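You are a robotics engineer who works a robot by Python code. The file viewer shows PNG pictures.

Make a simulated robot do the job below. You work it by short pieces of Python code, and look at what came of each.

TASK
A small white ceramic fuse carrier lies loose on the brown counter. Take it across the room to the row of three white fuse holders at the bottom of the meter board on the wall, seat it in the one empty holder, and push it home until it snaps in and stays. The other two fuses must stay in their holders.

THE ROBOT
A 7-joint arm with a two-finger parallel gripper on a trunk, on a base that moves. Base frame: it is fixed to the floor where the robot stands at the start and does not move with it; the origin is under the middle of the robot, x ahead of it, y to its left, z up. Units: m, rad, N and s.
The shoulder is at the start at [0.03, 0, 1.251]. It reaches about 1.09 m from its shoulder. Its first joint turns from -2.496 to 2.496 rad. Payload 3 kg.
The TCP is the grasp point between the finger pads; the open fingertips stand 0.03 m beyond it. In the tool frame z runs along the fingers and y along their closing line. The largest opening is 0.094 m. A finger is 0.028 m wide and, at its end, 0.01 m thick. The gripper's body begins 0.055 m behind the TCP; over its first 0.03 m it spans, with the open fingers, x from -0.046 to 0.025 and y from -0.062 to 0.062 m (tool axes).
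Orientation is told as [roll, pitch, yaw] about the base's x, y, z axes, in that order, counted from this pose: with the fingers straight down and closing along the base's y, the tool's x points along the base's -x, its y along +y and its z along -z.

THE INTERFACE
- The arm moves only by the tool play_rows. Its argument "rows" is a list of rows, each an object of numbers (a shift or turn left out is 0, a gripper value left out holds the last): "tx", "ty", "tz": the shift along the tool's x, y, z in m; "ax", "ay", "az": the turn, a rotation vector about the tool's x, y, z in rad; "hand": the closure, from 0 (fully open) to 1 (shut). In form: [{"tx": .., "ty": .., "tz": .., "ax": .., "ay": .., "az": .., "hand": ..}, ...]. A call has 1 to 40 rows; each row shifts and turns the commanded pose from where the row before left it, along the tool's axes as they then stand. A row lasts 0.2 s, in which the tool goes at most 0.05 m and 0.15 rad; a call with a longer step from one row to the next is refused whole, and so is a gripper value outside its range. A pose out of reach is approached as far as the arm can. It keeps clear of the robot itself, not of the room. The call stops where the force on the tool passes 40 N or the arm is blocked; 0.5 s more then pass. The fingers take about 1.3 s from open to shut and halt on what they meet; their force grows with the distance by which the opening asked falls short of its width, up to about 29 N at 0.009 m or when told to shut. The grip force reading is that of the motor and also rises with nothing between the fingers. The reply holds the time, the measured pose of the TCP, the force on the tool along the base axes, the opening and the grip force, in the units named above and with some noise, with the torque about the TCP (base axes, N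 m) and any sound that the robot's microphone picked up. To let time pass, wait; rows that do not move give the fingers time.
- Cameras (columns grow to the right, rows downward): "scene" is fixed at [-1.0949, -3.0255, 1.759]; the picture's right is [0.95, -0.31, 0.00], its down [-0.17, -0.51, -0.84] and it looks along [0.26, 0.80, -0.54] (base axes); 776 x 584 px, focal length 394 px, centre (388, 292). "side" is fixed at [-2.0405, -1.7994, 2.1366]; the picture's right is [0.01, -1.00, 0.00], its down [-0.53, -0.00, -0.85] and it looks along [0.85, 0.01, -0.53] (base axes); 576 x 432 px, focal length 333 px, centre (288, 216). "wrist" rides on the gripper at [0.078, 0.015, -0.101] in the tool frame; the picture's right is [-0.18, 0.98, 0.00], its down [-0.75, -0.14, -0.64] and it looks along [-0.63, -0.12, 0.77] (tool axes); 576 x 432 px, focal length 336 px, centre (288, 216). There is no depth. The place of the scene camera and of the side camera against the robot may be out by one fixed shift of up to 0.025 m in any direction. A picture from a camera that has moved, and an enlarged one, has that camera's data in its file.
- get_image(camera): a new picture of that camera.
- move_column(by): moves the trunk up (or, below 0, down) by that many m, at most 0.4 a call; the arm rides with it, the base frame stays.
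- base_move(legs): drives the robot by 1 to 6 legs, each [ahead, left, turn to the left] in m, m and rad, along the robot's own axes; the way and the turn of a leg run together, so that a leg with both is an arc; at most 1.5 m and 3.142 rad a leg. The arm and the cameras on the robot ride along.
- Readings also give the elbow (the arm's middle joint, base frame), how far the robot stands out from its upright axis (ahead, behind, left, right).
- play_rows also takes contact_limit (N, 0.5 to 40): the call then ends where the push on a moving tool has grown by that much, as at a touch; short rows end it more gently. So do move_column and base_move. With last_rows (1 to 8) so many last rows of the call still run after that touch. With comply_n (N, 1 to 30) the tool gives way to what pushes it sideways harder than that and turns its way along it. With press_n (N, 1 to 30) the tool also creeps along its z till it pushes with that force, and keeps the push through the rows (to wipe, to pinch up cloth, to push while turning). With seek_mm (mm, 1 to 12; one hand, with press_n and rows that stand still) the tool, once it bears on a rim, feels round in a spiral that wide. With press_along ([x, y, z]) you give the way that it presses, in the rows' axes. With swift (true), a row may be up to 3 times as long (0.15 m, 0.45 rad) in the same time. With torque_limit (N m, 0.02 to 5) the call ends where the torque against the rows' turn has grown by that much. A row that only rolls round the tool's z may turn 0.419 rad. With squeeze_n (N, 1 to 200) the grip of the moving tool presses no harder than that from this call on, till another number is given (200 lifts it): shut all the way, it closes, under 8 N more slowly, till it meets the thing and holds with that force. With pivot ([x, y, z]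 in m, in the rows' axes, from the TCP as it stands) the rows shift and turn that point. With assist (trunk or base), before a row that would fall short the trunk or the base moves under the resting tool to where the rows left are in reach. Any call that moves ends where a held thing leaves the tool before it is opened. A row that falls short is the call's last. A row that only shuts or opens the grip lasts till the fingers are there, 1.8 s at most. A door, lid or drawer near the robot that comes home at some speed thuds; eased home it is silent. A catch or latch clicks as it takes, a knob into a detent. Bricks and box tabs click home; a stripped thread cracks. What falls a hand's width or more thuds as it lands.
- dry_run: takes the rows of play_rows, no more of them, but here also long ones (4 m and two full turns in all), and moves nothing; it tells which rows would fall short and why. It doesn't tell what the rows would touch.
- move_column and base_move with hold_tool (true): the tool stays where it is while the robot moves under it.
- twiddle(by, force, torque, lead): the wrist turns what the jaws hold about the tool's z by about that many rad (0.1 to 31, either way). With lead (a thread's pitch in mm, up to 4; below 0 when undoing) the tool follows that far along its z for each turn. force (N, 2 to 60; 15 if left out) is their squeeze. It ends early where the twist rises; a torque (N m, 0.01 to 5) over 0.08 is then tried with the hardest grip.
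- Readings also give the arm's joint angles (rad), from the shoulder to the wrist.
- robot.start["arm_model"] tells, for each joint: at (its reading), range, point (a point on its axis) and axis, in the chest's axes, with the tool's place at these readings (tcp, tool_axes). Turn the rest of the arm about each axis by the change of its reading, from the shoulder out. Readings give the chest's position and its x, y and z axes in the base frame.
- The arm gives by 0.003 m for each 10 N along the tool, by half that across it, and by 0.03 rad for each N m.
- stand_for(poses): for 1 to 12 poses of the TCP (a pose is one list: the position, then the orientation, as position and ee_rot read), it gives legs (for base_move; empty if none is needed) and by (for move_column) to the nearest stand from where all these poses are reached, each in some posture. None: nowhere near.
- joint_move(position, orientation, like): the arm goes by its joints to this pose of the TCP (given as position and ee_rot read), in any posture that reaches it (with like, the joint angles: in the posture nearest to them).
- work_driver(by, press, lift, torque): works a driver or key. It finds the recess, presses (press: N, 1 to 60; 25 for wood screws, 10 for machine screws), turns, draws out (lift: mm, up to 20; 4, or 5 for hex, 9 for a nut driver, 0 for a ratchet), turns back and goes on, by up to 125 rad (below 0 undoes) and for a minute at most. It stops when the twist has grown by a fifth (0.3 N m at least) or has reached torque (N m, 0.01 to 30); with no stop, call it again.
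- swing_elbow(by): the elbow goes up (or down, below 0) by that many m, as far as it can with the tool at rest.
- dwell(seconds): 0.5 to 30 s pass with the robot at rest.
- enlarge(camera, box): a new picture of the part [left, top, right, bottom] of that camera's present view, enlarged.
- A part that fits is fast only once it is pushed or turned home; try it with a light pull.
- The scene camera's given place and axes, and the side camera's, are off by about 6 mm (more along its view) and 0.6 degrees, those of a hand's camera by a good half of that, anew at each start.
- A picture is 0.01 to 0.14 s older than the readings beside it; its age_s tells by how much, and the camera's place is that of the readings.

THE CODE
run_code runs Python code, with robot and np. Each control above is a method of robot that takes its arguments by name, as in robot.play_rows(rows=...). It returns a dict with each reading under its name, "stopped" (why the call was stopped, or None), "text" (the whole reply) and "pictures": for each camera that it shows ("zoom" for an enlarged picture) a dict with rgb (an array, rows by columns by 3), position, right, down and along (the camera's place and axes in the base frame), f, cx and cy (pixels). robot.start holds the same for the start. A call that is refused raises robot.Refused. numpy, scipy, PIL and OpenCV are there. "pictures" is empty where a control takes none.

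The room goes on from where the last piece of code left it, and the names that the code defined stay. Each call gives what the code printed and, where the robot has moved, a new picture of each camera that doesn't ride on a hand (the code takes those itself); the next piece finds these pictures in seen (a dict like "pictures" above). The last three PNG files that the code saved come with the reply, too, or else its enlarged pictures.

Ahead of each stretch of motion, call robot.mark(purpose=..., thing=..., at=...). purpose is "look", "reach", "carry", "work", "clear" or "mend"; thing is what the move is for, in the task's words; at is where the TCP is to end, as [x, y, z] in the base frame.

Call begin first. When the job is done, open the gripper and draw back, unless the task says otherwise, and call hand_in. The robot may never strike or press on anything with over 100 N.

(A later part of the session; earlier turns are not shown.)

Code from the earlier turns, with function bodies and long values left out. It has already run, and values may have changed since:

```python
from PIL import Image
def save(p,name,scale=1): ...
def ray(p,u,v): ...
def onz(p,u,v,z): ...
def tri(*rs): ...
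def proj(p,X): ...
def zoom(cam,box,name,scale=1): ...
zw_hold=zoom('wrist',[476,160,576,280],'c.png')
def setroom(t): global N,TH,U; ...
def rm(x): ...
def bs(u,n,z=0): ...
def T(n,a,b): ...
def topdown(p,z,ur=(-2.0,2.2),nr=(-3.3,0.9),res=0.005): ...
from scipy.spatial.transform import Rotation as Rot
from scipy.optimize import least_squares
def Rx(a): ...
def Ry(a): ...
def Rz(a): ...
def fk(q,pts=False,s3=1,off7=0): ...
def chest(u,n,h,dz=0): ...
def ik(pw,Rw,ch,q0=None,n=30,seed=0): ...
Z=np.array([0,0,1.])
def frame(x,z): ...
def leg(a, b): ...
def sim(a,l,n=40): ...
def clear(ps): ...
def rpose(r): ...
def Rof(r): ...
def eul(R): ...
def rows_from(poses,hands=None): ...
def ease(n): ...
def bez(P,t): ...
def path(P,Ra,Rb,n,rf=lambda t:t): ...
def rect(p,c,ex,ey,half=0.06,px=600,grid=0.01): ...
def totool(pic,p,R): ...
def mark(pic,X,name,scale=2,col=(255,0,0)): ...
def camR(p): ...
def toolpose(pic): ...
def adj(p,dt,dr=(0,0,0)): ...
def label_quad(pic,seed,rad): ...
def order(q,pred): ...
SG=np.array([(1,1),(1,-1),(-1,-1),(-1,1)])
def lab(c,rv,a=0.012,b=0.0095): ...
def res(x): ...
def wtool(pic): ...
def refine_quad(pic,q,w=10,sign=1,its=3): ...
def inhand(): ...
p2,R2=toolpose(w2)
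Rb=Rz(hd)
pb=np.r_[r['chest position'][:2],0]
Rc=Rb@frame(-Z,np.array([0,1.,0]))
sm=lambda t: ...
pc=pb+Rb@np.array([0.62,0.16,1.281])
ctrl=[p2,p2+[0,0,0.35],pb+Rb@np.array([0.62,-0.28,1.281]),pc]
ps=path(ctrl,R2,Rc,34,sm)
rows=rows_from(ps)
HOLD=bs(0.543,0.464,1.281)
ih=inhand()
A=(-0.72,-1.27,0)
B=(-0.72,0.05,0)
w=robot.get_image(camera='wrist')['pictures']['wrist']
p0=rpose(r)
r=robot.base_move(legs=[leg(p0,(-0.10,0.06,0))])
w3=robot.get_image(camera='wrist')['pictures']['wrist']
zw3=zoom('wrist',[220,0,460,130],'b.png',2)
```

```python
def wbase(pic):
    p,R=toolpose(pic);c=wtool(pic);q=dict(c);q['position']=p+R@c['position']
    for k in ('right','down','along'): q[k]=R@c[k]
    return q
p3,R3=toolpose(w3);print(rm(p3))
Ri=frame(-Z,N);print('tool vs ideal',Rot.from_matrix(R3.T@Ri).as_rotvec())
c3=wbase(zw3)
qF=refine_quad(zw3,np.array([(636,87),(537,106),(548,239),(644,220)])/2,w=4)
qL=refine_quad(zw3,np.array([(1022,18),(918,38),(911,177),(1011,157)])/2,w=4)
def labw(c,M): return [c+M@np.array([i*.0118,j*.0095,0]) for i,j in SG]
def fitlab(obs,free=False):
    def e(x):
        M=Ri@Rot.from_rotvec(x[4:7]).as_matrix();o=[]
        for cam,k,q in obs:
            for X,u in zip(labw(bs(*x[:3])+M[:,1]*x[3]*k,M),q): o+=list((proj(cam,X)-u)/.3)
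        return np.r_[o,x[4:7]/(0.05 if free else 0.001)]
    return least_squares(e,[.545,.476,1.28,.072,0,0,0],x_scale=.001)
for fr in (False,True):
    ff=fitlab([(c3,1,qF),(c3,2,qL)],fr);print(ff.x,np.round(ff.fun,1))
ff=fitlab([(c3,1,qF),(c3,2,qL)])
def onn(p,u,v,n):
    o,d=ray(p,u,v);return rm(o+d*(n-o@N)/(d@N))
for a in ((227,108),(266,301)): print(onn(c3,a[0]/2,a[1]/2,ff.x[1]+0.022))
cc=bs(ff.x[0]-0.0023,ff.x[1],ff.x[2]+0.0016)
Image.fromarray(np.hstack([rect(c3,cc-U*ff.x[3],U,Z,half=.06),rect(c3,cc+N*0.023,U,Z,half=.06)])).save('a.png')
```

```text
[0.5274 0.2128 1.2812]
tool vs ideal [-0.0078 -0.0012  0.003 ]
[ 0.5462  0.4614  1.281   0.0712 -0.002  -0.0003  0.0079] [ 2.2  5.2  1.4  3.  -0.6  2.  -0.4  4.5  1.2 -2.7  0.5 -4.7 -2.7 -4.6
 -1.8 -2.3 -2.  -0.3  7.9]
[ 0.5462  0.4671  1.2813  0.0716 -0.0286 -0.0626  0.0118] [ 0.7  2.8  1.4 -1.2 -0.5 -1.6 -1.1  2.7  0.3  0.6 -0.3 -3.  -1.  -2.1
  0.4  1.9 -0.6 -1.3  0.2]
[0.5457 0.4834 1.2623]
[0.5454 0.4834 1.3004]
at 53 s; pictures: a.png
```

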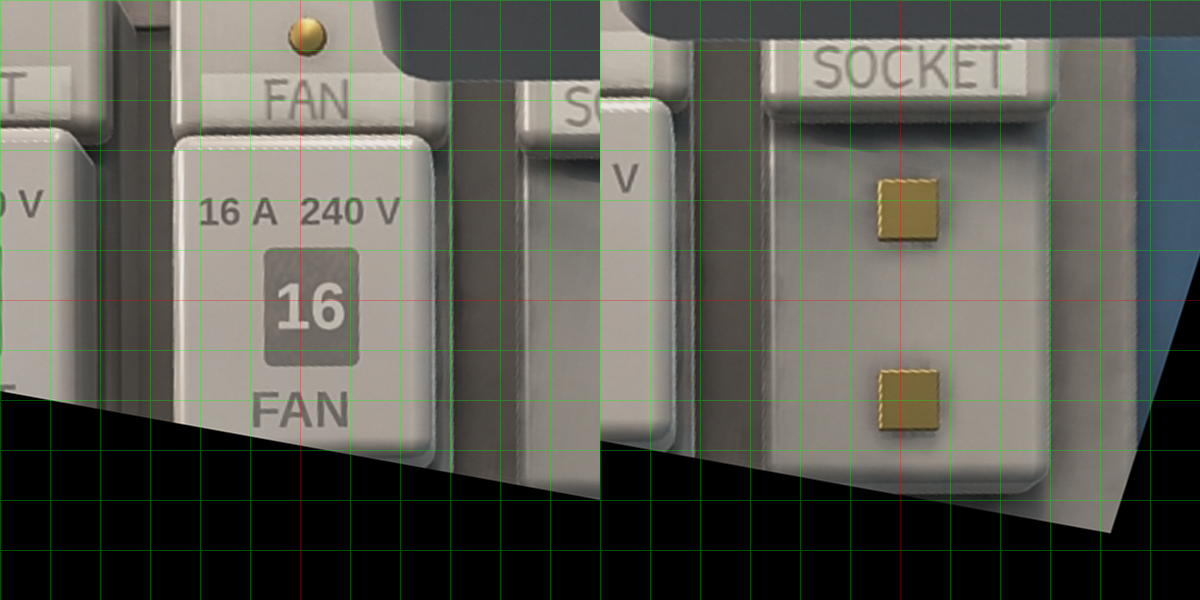

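```python
c0=wbase(zw_hold)
K=[]
for a,b in (((227,108),(493,168)),((266,301),(547,224))):
    x,e=tri(ray(c3,a[0]/2,a[1]/2),ray(c0,*b));K.append(rm(x));print(rm(x),e)
K=np.mean(K,0);print(K)
assert 0.475<K[1]<0.505
pre=bs(0.5457,K[1]-0.034-0.055,1.2818)
ps=path([p3,pre-N*0.09,pre],R3,Ri,9);rows=rows_from(ps)
print(robot.dry_run(rows=rows+[{'tz':0.02}]*4)['text'])
robot.mark(purpose='carry',thing='white ceramic fuse carrier',at=[float(v) for v in pre+N*0.055])
r=robot.play_rows(rows=rows);print(r['text'])
w4=robot.get_image(camera='wrist')['pictures']['wrist'];save(w4,'a.png',2)
p4,R4=toolpose(w4);print(rm(p4),rm(pre),Rot.from_matrix(R4.T@Ri).as_rotvec())
zw4=zoom('wrist',[200,0,576,200],'b.png',2)
zd5=zoom('side',[40,105,110,158],'c.png',1.8)
```

```text
[0.5448 0.4861 1.2626] [0.0011935528180706245, 0.001193552818070598]
[0.5447 0.4859 1.3009] [0.0009739096945586143, 0.0009739096945586536]
[0.5447 0.486  1.2818]
every row is in reach
t: 56.3
position: [0.6717, -0.023, 1.2829]
ee_rot: [0.22, -1.568, 0.684]
wrist_force: [0.0, -0.1, -0.2]
moment: [0.01, 0.0, 0.0]
grip_width: 0.0512
gripper_force: 29.1
joint angles: [-0.389, 0.414, 0.262, 0.274, 1.379, 0.51, -2.368]
elbow: [0.3647, -0.1578, 1.4448]
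joints allow a turn about the tool's z of: [5.411, -0.873]
trunk travel left (down, up): [-0.331, 0.059]
robot x, y, heading: [-0.0409, 0.1104, -0.671]
stands out: [0.71, 0.295, 0.365, 0.261]
chest position: [-0.0351, 0.1081, 1.3224]
chest axes: [[0.7857, -0.6186, -0.0031], [0.6186, 0.7857, -0.0016], [0.0034, -0.0007, 1.0]]
[0.5446 0.3965 1.2822] [0.5457 0.397  1.2818] [-0.0024 -0.0017  0.0008]
at 56 s; pictures: scene, side, a.png, b.png, c.png
```

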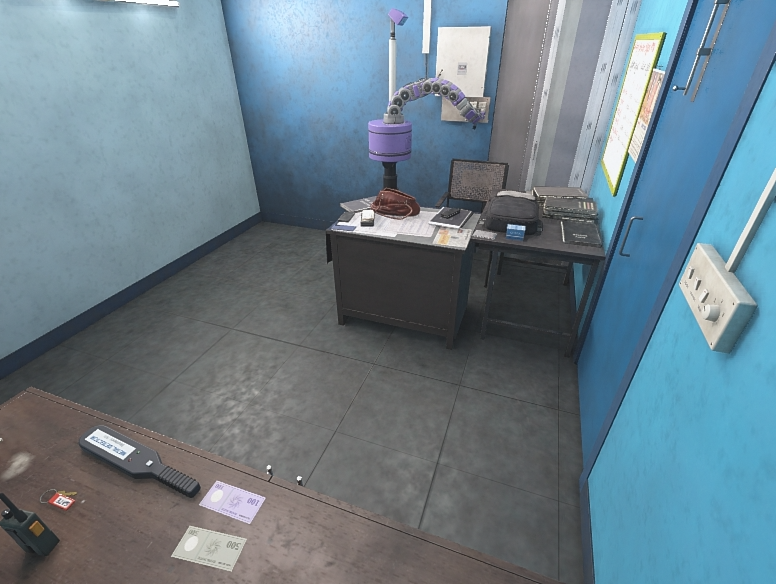

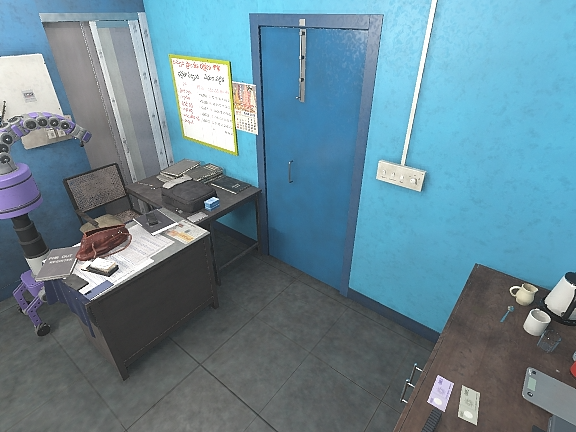

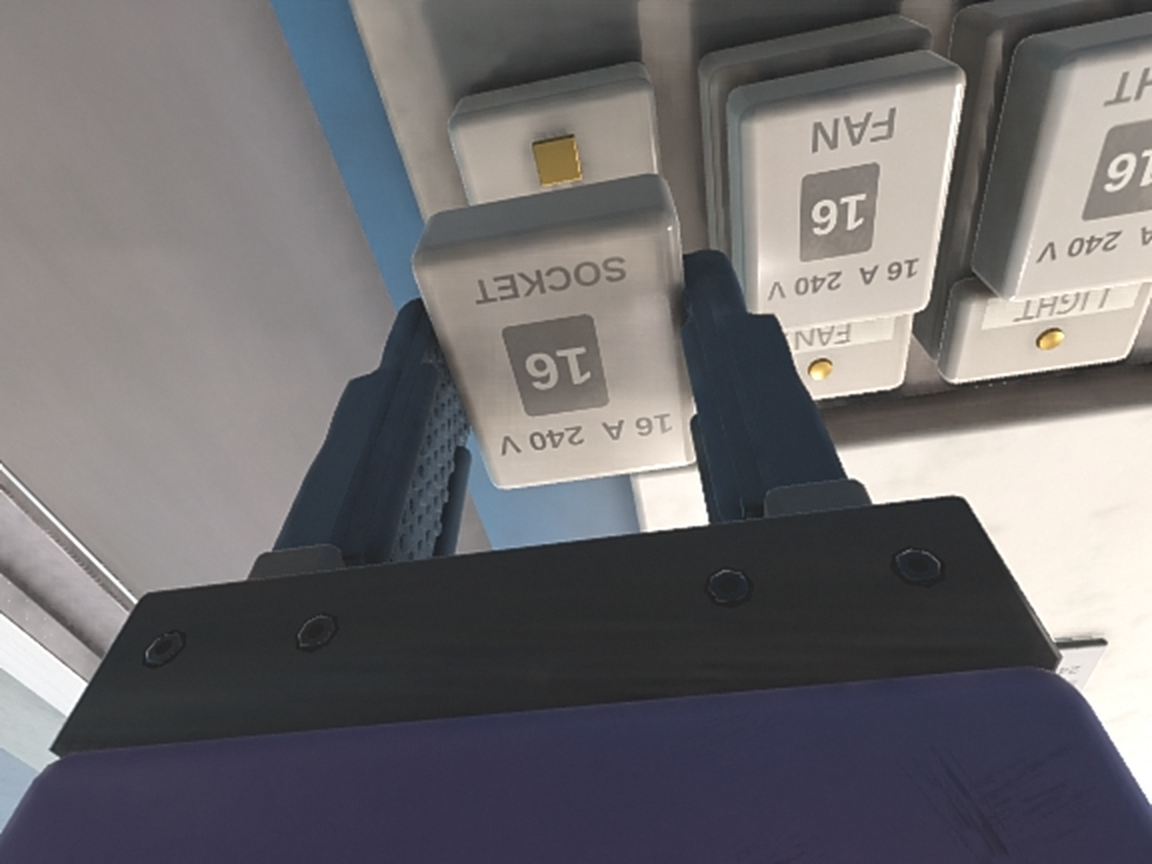

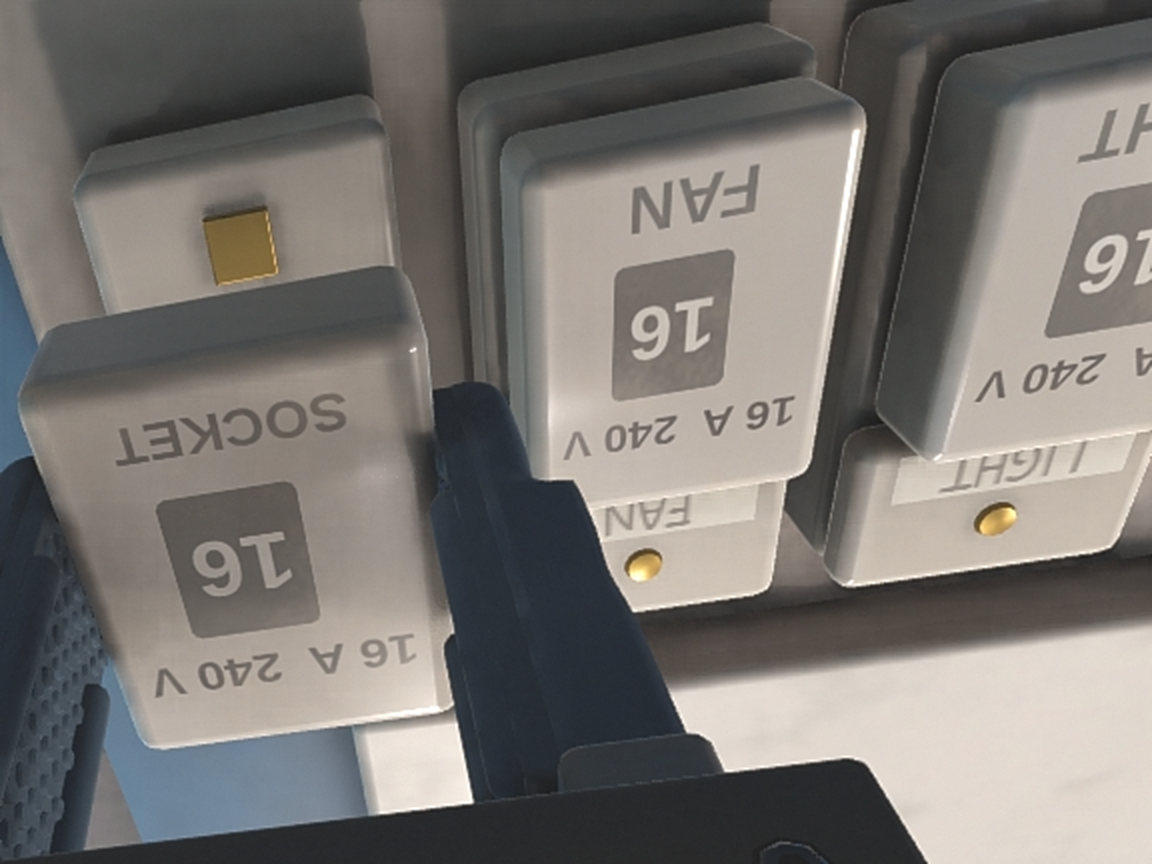

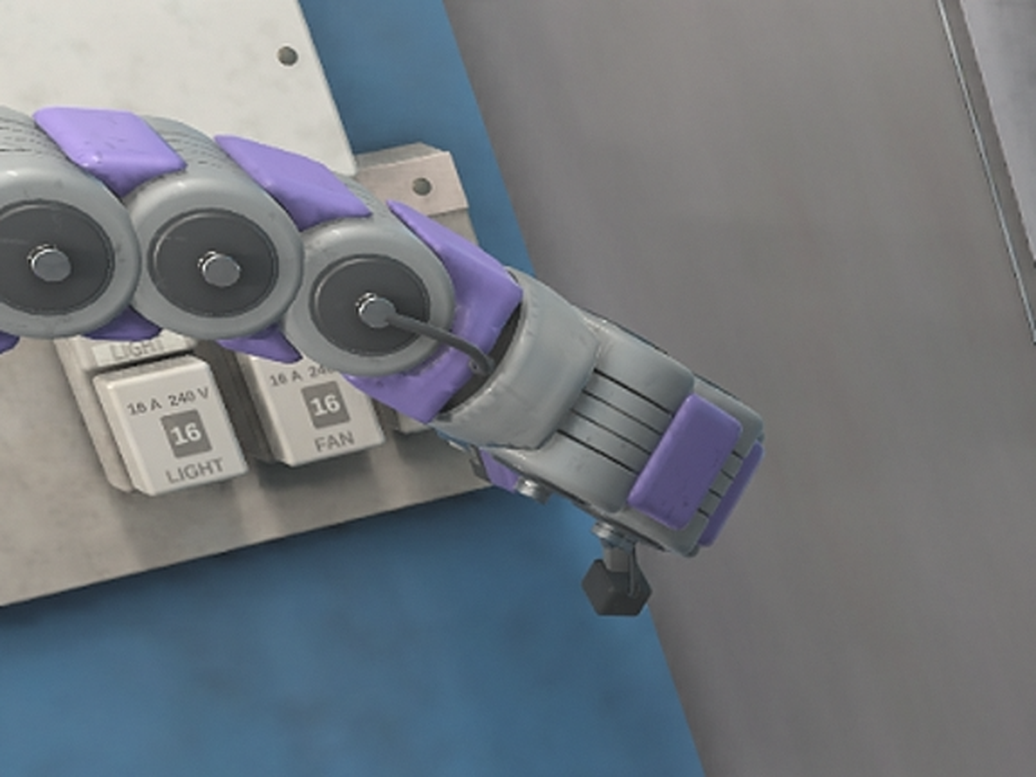

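```python
c4=wbase(zw4)
qF4=refine_quad(zw4,np.array([(736,247),(614,268),(611,403),(722,384)])/2,w=4)
def fit1(obs):
    def e(x):
        M=Ri@Rot.from_rotvec(x[3:6]).as_matrix();o=[]
        for cam,q in obs:
            for X,u in zip(labw(bs(*x[:3]),M),q): o+=list((proj(cam,X)-u)/.3)
        return np.r_[o,x[3:6]/.02]
    f=least_squares(e,[.475,.46,1.28,0,0,0],x_scale=.001);return f.x,np.abs(f.fun).max()
print('FAN far',fit1([(c3,qF)]));print('FAN near',fit1([(c4,qF4)]));print('both',fit1([(c3,qF),(c4,qF4)]));print('LIGHT',fit1([(c3,qL)]))
x,e=tri(ray(c3,227/2,108/2),ray(c4,241.5/2,246/2));print('low contact',rm(x),e)
x,e=tri(ray(c3,227/2,108/2),ray(c4,241.5/2,246/2),ray(c0,493,168));print('low contact',rm(x),e)
for a,b in (((614,436),(644,565)),((938,384),(996,519))): print('screw',rm(tri(ray(c3,a[0]/2,a[1]/2),ray(c4,b[0]/2,b[1]/2))[0]))
ih=inhand();print(ih[0])
F=fit1([(c4,qF4)])[0];t4=rm(p4)
for nn in (0.484,0.486,0.488): print(onn(c4,241.5/2,246/2,nn)-t4)
Image.fromarray(np.hstack([rect(c4,bs(t4[0]-.072,F[1],t4[2]),U,Z,half=.06),rect(c4,bs(t4[0],0.486,t4[2]),U,Z,half=.06)])).save('a.png')
Image.fromarray(rect(c4,bs(t4[0]-.04,0.487,t4[2]),U,Z,half=.08,px=1120)).save('b.png')
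```

```text
FAN far (array([ 0.4751,  0.4609,  1.2811,  0.0063, -0.0068, -0.0024]), np.float64(0.40448036120797803))
FAN near (array([ 0.4745,  0.4598,  1.281 ,  0.0086, -0.0058, -0.0006]), np.float64(0.4288597999197054))
both (array([ 0.4751,  0.4584,  1.2804,  0.0137,  0.0071, -0.0021]), np.float64(3.0429739122356145))
LIGHT (array([ 0.4036,  0.4613,  1.2826,  0.0058, -0.0093, -0.0033]), np.float64(0.46623214195331125))
low contact [0.5455 0.485  1.2625] [0.0003910100475449287, 0.00039101004754508095]
low contact [0.5449 0.4859 1.2627] [0.0010574708411541056, 0.00029167491449312095, 0.0013337937644639964]
screw [0.4729 0.4728 1.3395]
screw [0.4021 0.4726 1.3406]
[ 0.0015 -0.0023  0.0122 -0.0077 -0.0091 -0.0026]
[ 0.0004  0.0875 -0.02  ]
[ 0.0006  0.0895 -0.0194]
[ 0.0008  0.0915 -0.0188]
at 56 s; pictures: a.png, b.png
```

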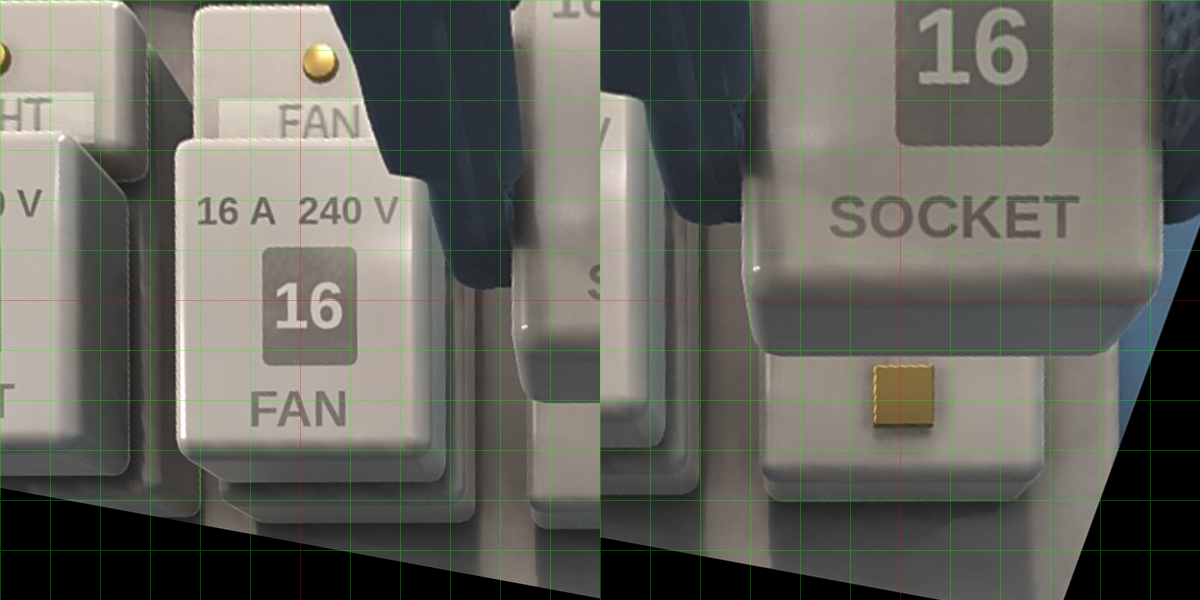

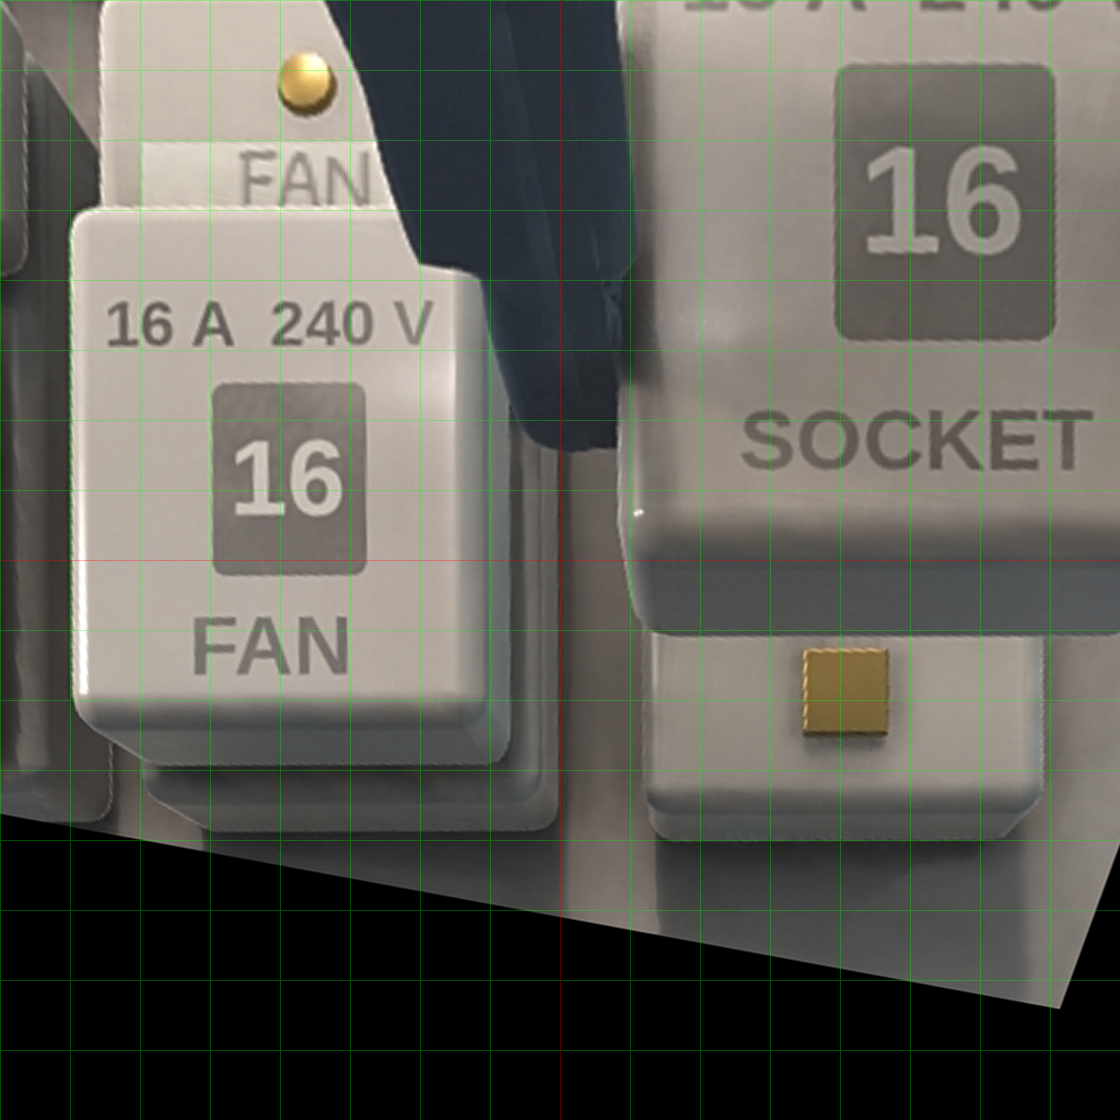

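```python
seat=bs(0.5451,0.448,1.2811)
dv=R4.T@(seat-p4);print(dv)
steps=[0.005]*8+[0.003,0.003]+[0.0015]*9
rows=[]
for i,st in enumerate(steps):
    d={'tz':st}
    if i<4: d.update(tx=float(dv[0]/4),ty=float(dv[1]/4))
    rows.append(d)
robot.mark(purpose='carry',thing='white ceramic fuse carrier',at=[float(v) for v in seat])
r=robot.play_rows(rows=rows,contact_limit=5);print(r['text'])
w5=robot.get_image(camera='wrist')['pictures']['wrist'];save(w5,'a.png',2)
p5,R5=toolpose(w5);print(rm(p5),Rot.from_matrix(R5.T@Ri).as_rotvec());print(inhand()[0])
```

```text
[ 0.001  -0.0004  0.0515]
t: 60.2
position: [0.7032, 0.0181, 1.2822]
ee_rot: [0.437, -1.568, 0.462]
wrist_force: [-1.7, -3.0, -1.2]
moment: [-0.01, -0.01, -0.02]
grip_width: 0.0512
gripper_force: 28.7
joint angles: [-0.468, 0.424, 0.248, 0.262, 1.468, 0.492, -2.353]
elbow: [0.3896, -0.1252, 1.438]
joints allow a turn about the tool's z of: [5.236, -1.047]
trunk travel left (down, up): [-0.331, 0.059]
robot x, y, heading: [-0.0409, 0.1104, -0.671]
stands out: [0.71, 0.295, 0.417, 0.261]
chest position: [-0.035, 0.1075, 1.3242]
chest axes: [[0.7856, -0.6188, -0.0033], [0.6188, 0.7856, -0.0006], [0.003, -0.0016, 1.0]]
heard: snap
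stopped in row 17: the force on the tool changed by as much as was asked; the commanded pose now lies on the row's line, as far along as the tool got
[0.5448 0.4477 1.281 ] [-0.0078  0.0011  0.0025]
[ 0.0015 -0.0023  0.0121 -0.0056 -0.0095 -0.0021]
at 60 s; pictures: scene, side, a.png
```

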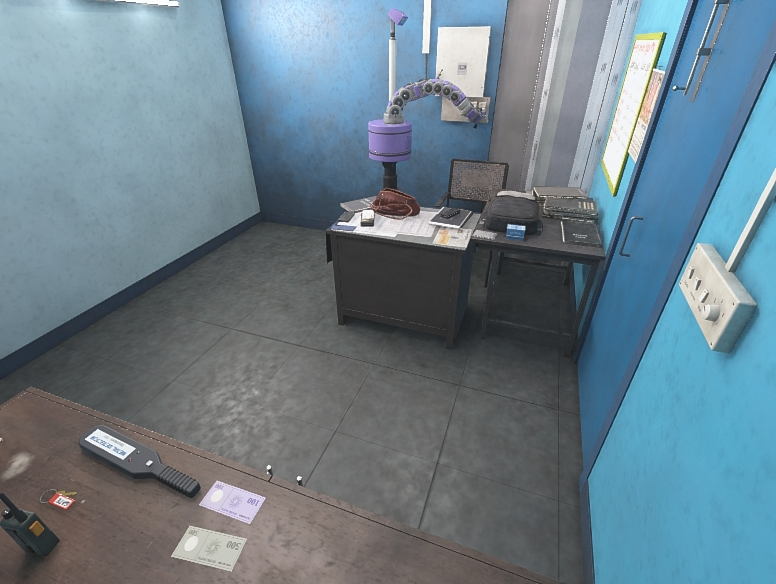

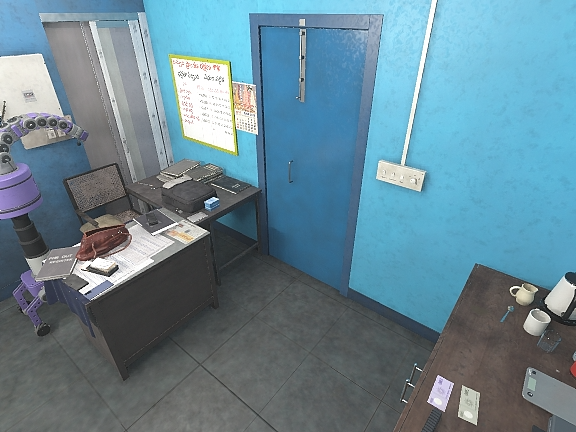

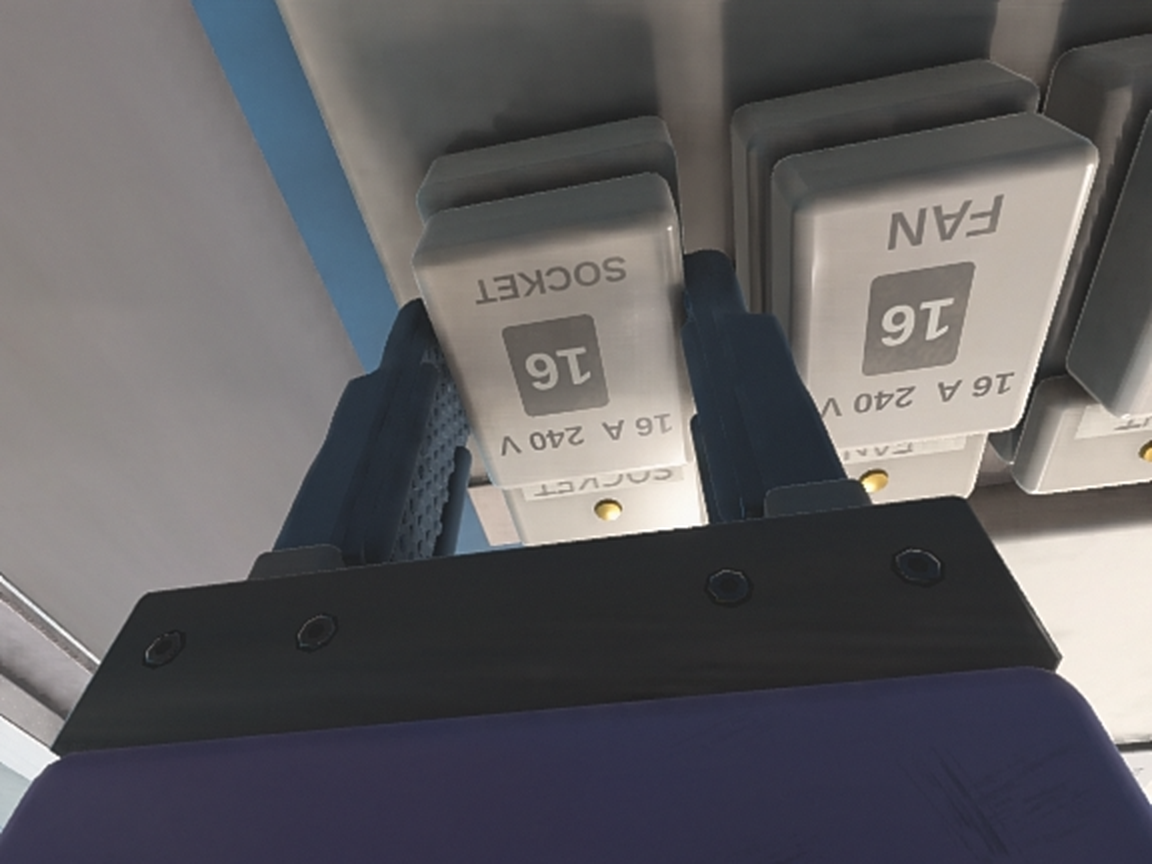

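```python
def both(pic):
    c=wtool(pic);out=[]
    for q0 in ([(592,312),(500,328),(527,418),(610,406)],[(976,259),(873,276),(862,378),(953,364)]):
        q=refine_quad(pic,np.array(q0)/2,w=4)
        f=least_squares(lambda x:np.concatenate([(proj(c,X)-u)/.3 for X,u in zip(lab(x[:3],x[3:],0.0118,0.0095),q)]+[x[3:]/0.02]),np.r_[0.002,0.03,0.013,0,0,0],x_scale=0.001);out.append(f.x)
    return np.array(out)
print(both(w5))
robot.mark(purpose='work',thing='white ceramic fuse carrier',at=[float(v) for v in seat])
r=robot.play_rows(rows=[{}]*8,press_n=15);print(r['text']);print('force room',rm(r['wrist_force']))
w6=robot.get_image(camera='wrist')['pictures']['wrist'];save(w6,'a.png',2)
p6,R6=toolpose(w6);print(rm(p6),Rot.from_matrix(R6.T@Ri).as_rotvec());print(both(w6))
```

```text
[[ 0.0014 -0.0023  0.0123 -0.0014 -0.0074 -0.0018]
 [-0.0002  0.0705  0.0117 -0.0004 -0.0078  0.0007]]
t: 61.9
position: [0.7032, 0.018, 1.2822]
ee_rot: [0.547, -1.569, 0.354]
wrist_force: [-12.3, -10.7, -5.0]
mean force: [-9.52, -8.07, -3.37]
moment: [-0.08, -0.01, -0.17]
grip_width: 0.0512
gripper_force: 28.6
joint angles: [-0.475, 0.426, 0.246, 0.26, 1.473, 0.49, -2.347]
elbow: [0.3928, -0.1235, 1.4342]
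joints allow a turn about the tool's z of: [5.236, -1.047]
trunk travel left (down, up): [-0.331, 0.059]
robot x, y, heading: [-0.0409, 0.1104, -0.671]
stands out: [0.71, 0.296, 0.417, 0.261]
chest position: [-0.0394, 0.105, 1.3232]
chest axes: [[0.7856, -0.6187, -0.0031], [0.6187, 0.7856, 0.0029], [0.0006, -0.0041, 1.0]]
force room [ -3.0883 -16.0076  -5.    ]
[0.5448 0.4476 1.2809] [-0.0072  0.0014  0.0026]
[[ 0.0014 -0.0023  0.0123 -0.0006 -0.0069 -0.0015]
 [-0.0001  0.0706  0.012   0.0027 -0.0064 -0.0001]]
at 62 s; pictures: scene, side, a.png
```

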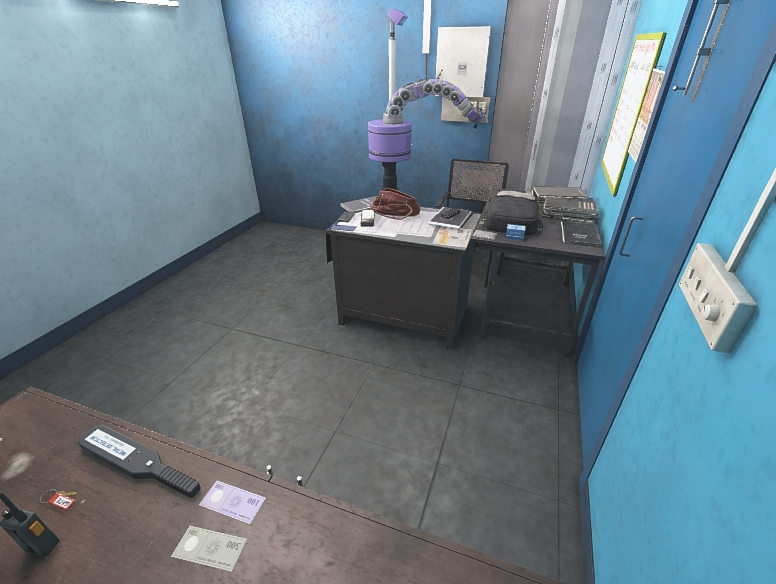

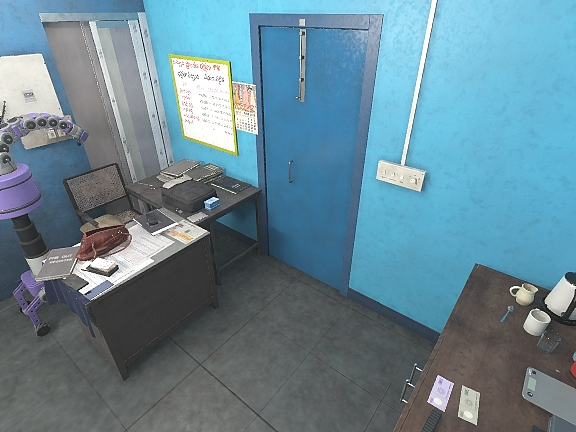

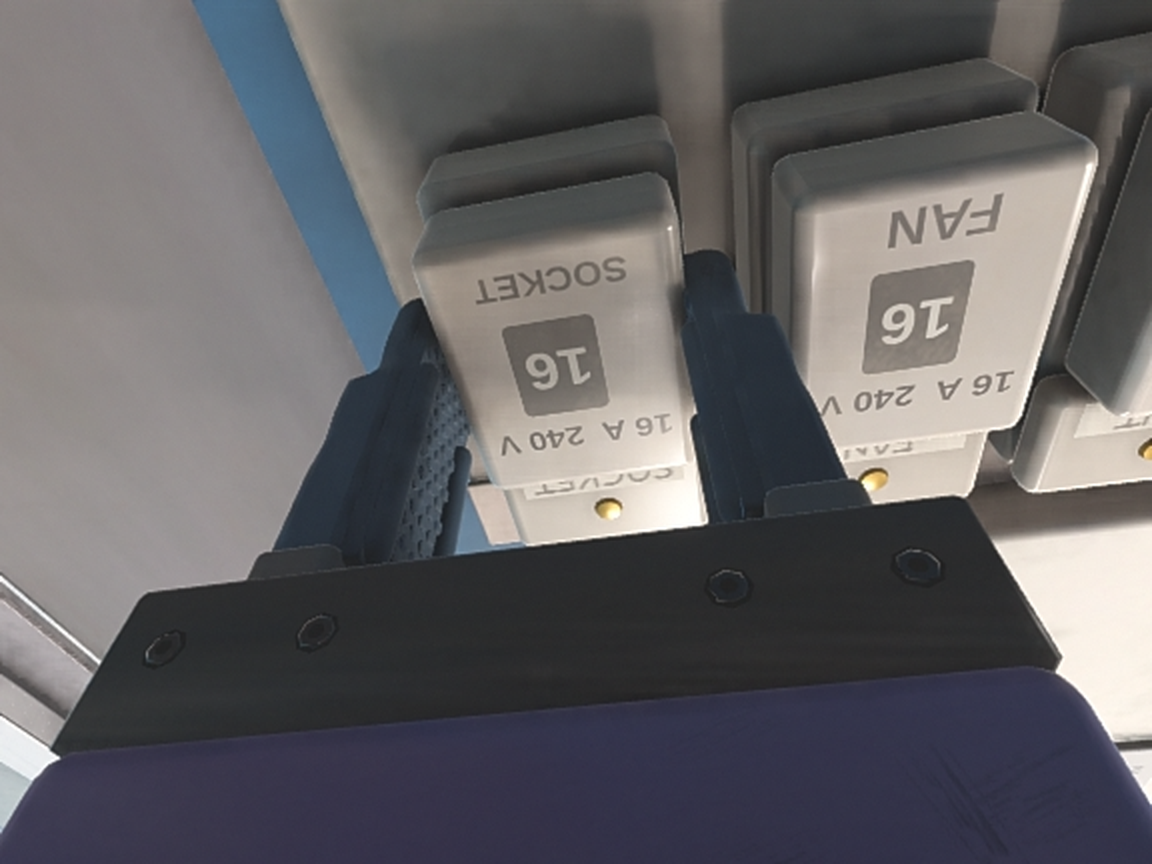

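```python
robot.mark(purpose='work',thing='white ceramic fuse carrier',at=[float(v) for v in seat])
Fn=-16.;k=5000.;tot=0
for i in range(5):
    st=float(np.clip((3.2-Fn)/k,0.0005,0.005))
    r=robot.play_rows(rows=[{'tz':-st/3}]*3);tot+=st
    F2=rm(r['wrist_force']);w7=robot.get_image(camera='wrist')['pictures']['wrist'];p7,_=toolpose(w7)
    print(round(st,4),F2,rm(p7),r['stopped'],[l for l in r['text'].splitlines() if 'heard' in l])
    k=float(np.clip((F2[1]-Fn)/st,1800,8000));Fn=F2[1]
    if Fn>2.4 or rm(p7)[1]<0.446 or 'heard' in r['text']: break
print(r['text']);print(both(w7));save(w7,'a.png',2)
```

```text
0.0038 [-2.6276 -9.2966 -3.4   ] [0.5448 0.4477 1.2809] None []
0.005 [ 1.3563 -1.7322 -1.7   ] [0.5448 0.4477 1.2809] None []
0.0027 [ 2.4238  1.7707 -1.1   ] [0.5448 0.4477 1.2809] None []
0.0008 [ 1.1328  2.284  -2.9   ] [0.5449 0.4476 1.2809] None []
0.0005 [ 0.8893  4.3794 -0.6   ] [0.5449 0.4476 1.2809] None []
t: 66.1
position: [0.7031, 0.018, 1.2822]
ee_rot: [0.384, -1.568, 0.516]
wrist_force: [3.4, 2.9, -0.6]
moment: [0.03, -0.02, -0.28]
grip_width: 0.0512
gripper_force: 28.6
joint angles: [-0.468, 0.424, 0.253, 0.262, 1.459, 0.494, -2.353]
elbow: [0.3871, -0.1269, 1.4378]
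joints allow a turn about the tool's z of: [5.236, -1.047]
trunk travel left (down, up): [-0.331, 0.059]
robot x, y, heading: [-0.0408, 0.1105, -0.671]
stands out: [0.71, 0.294, 0.417, 0.261]
chest position: [-0.033, 0.1095, 1.3234]
chest axes: [[0.7857, -0.6186, -0.0033], [0.6186, 0.7857, -0.0034], [0.0047, 0.0006, 1.0]]
[[ 0.0014 -0.0023  0.0124 -0.0005 -0.0081 -0.0028]
 [-0.0001  0.0706  0.0121  0.0014 -0.0068 -0.0004]]
at 66 s; pictures: scene, side, a.png
```

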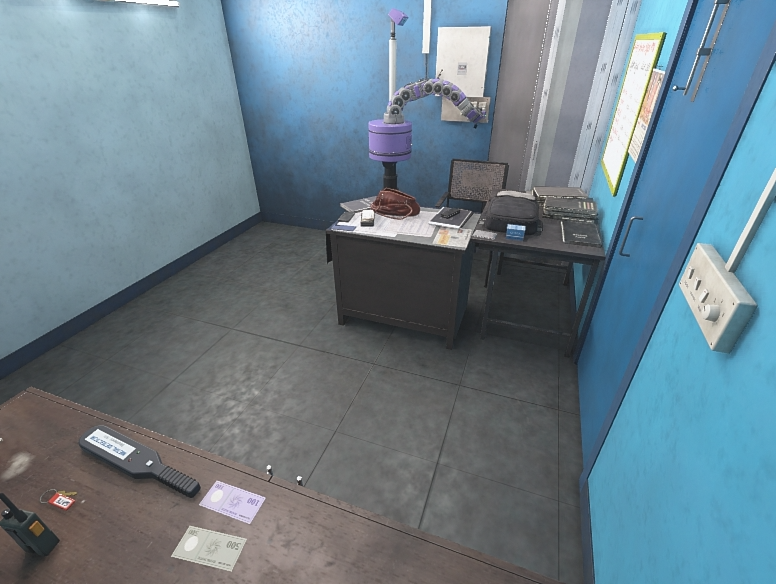

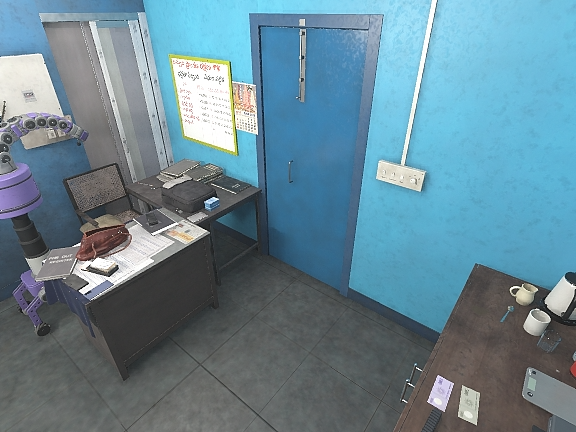

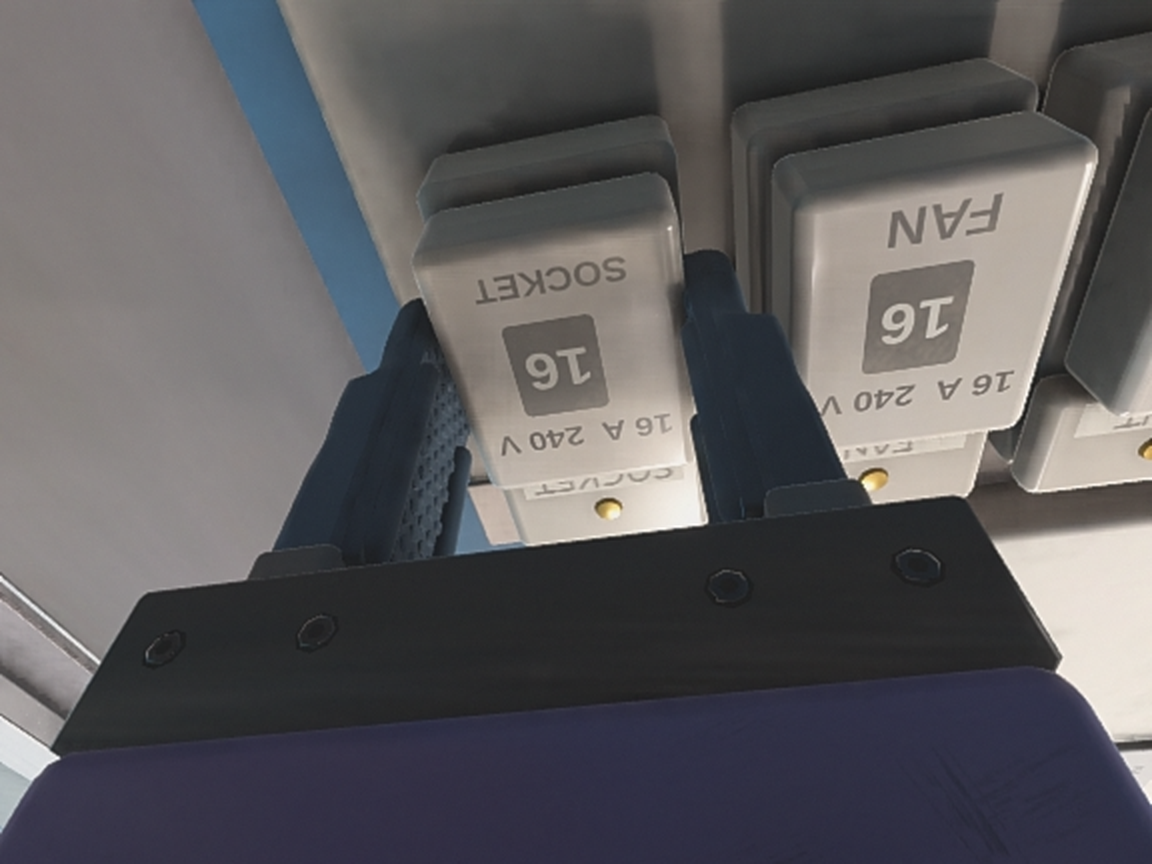

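```python
steps=[0.004,0.01,0.018,0.028,0.035,0.035,0.03,0.022,0.012,0.006]
hands=[0.36]*4+[0.28,0.2,0.12,0.05,0.0,0.0]
rows=[{'hand':0.36},{}]+[{'tz':-a,'hand':h} for a,h in zip(steps,hands)]
print(robot.dry_run(rows=rows)['text'])
robot.mark(purpose='clear',thing='white ceramic fuse carrier',at=[float(v) for v in seat-N*0.2])
r=robot.play_rows(rows=rows[:1]);print(r['grip_width'],r['gripper_force'],r['wrist_force'],r['stopped'])
assert r['grip_width']>0.056
r=robot.play_rows(rows=rows[2:]);print(r['text'])
w8=robot.get_image(camera='wrist')['pictures']['wrist'];save(w8,'a.png',1.5)
zw8=robot.enlarge(camera='wrist',box=[200,0,520,180])['pictures']['zoom'];c8=wbase(zw8)
Image.fromarray(rect(c8,bs(0.475,0.46,1.30),U,Z,half=.12,px=1000,grid=0)).save('b.png')
zs8=zoom('scene',[440,85,510,137],'c.png',1.2)
```

```text
every row is in reach
0.0604 0.1 [0.3, 0.0, 0.4] None
t: 69.8
position: [0.5778, -0.1432, 1.2814]
ee_rot: [1.711, -1.565, -0.799]
wrist_force: [-0.2, -0.4, -0.1]
moment: [0.01, 0.04, -0.02]
grip_width: 0.0937
gripper_force: 0.0
joint angles: [-0.243, 0.419, 0.346, 0.251, 1.136, 0.585, -2.321]
elbow: [0.2865, -0.2404, 1.4409]
joints allow a turn about the tool's z of: [5.236, -0.873]
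trunk travel left (down, up): [-0.331, 0.059]
robot x, y, heading: [-0.0409, 0.1105, -0.671]
stands out: [0.712, 0.295, 0.265, 0.261]
chest position: [-0.0353, 0.1078, 1.3236]
chest axes: [[0.7857, -0.6187, -0.0031], [0.6187, 0.7857, -0.0005], [0.0028, -0.0015, 1.0]]
at 70 s; pictures: scene, side, a.png, b.png, c.png
```

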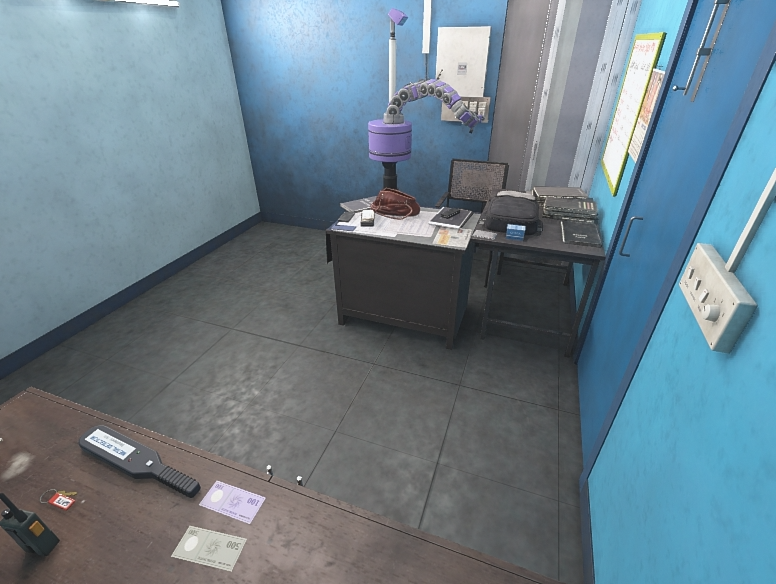

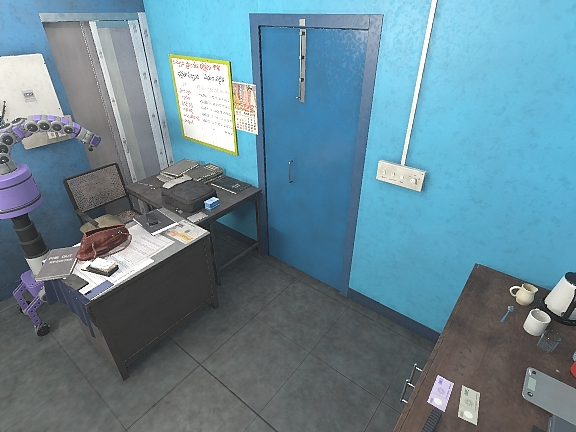

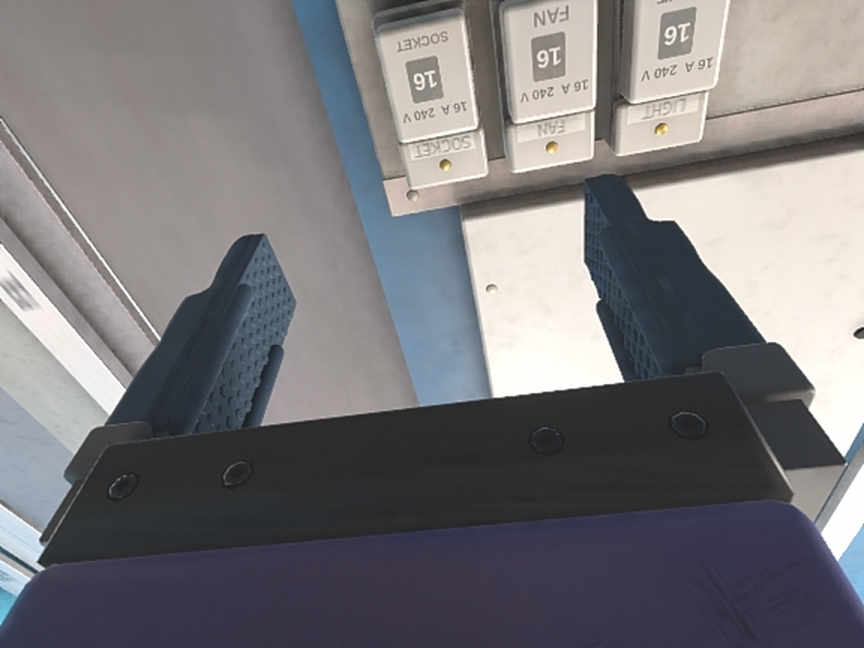

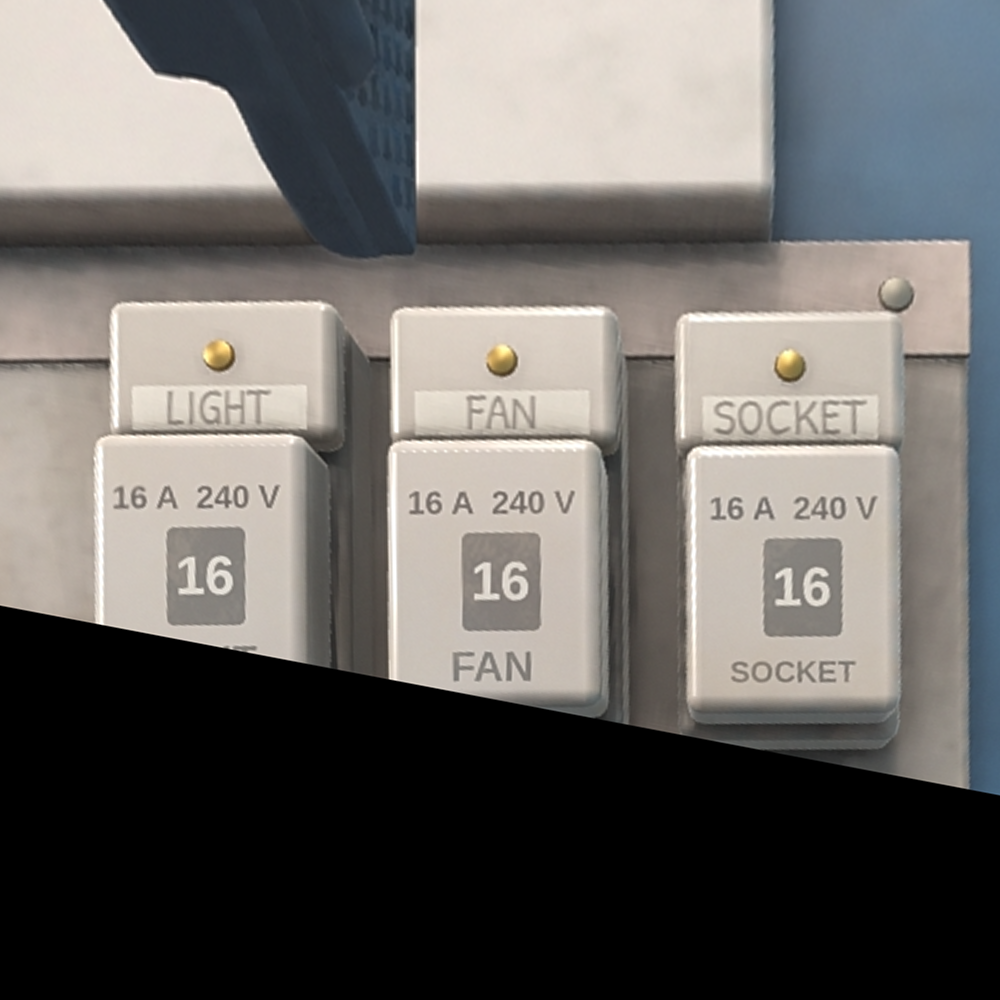

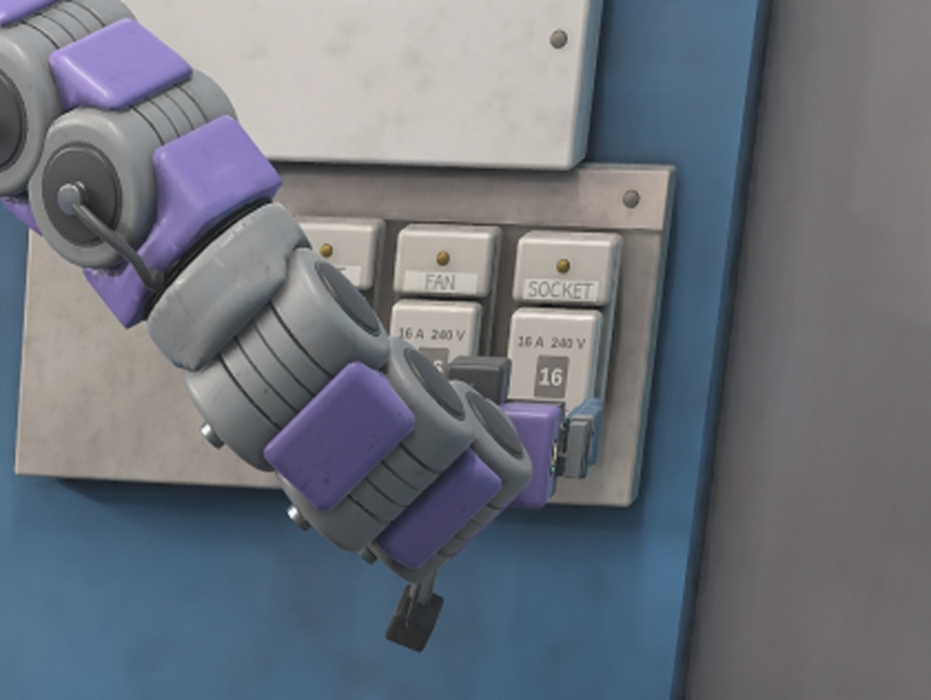

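Request:
hand_in()

```text
Handed in.
```

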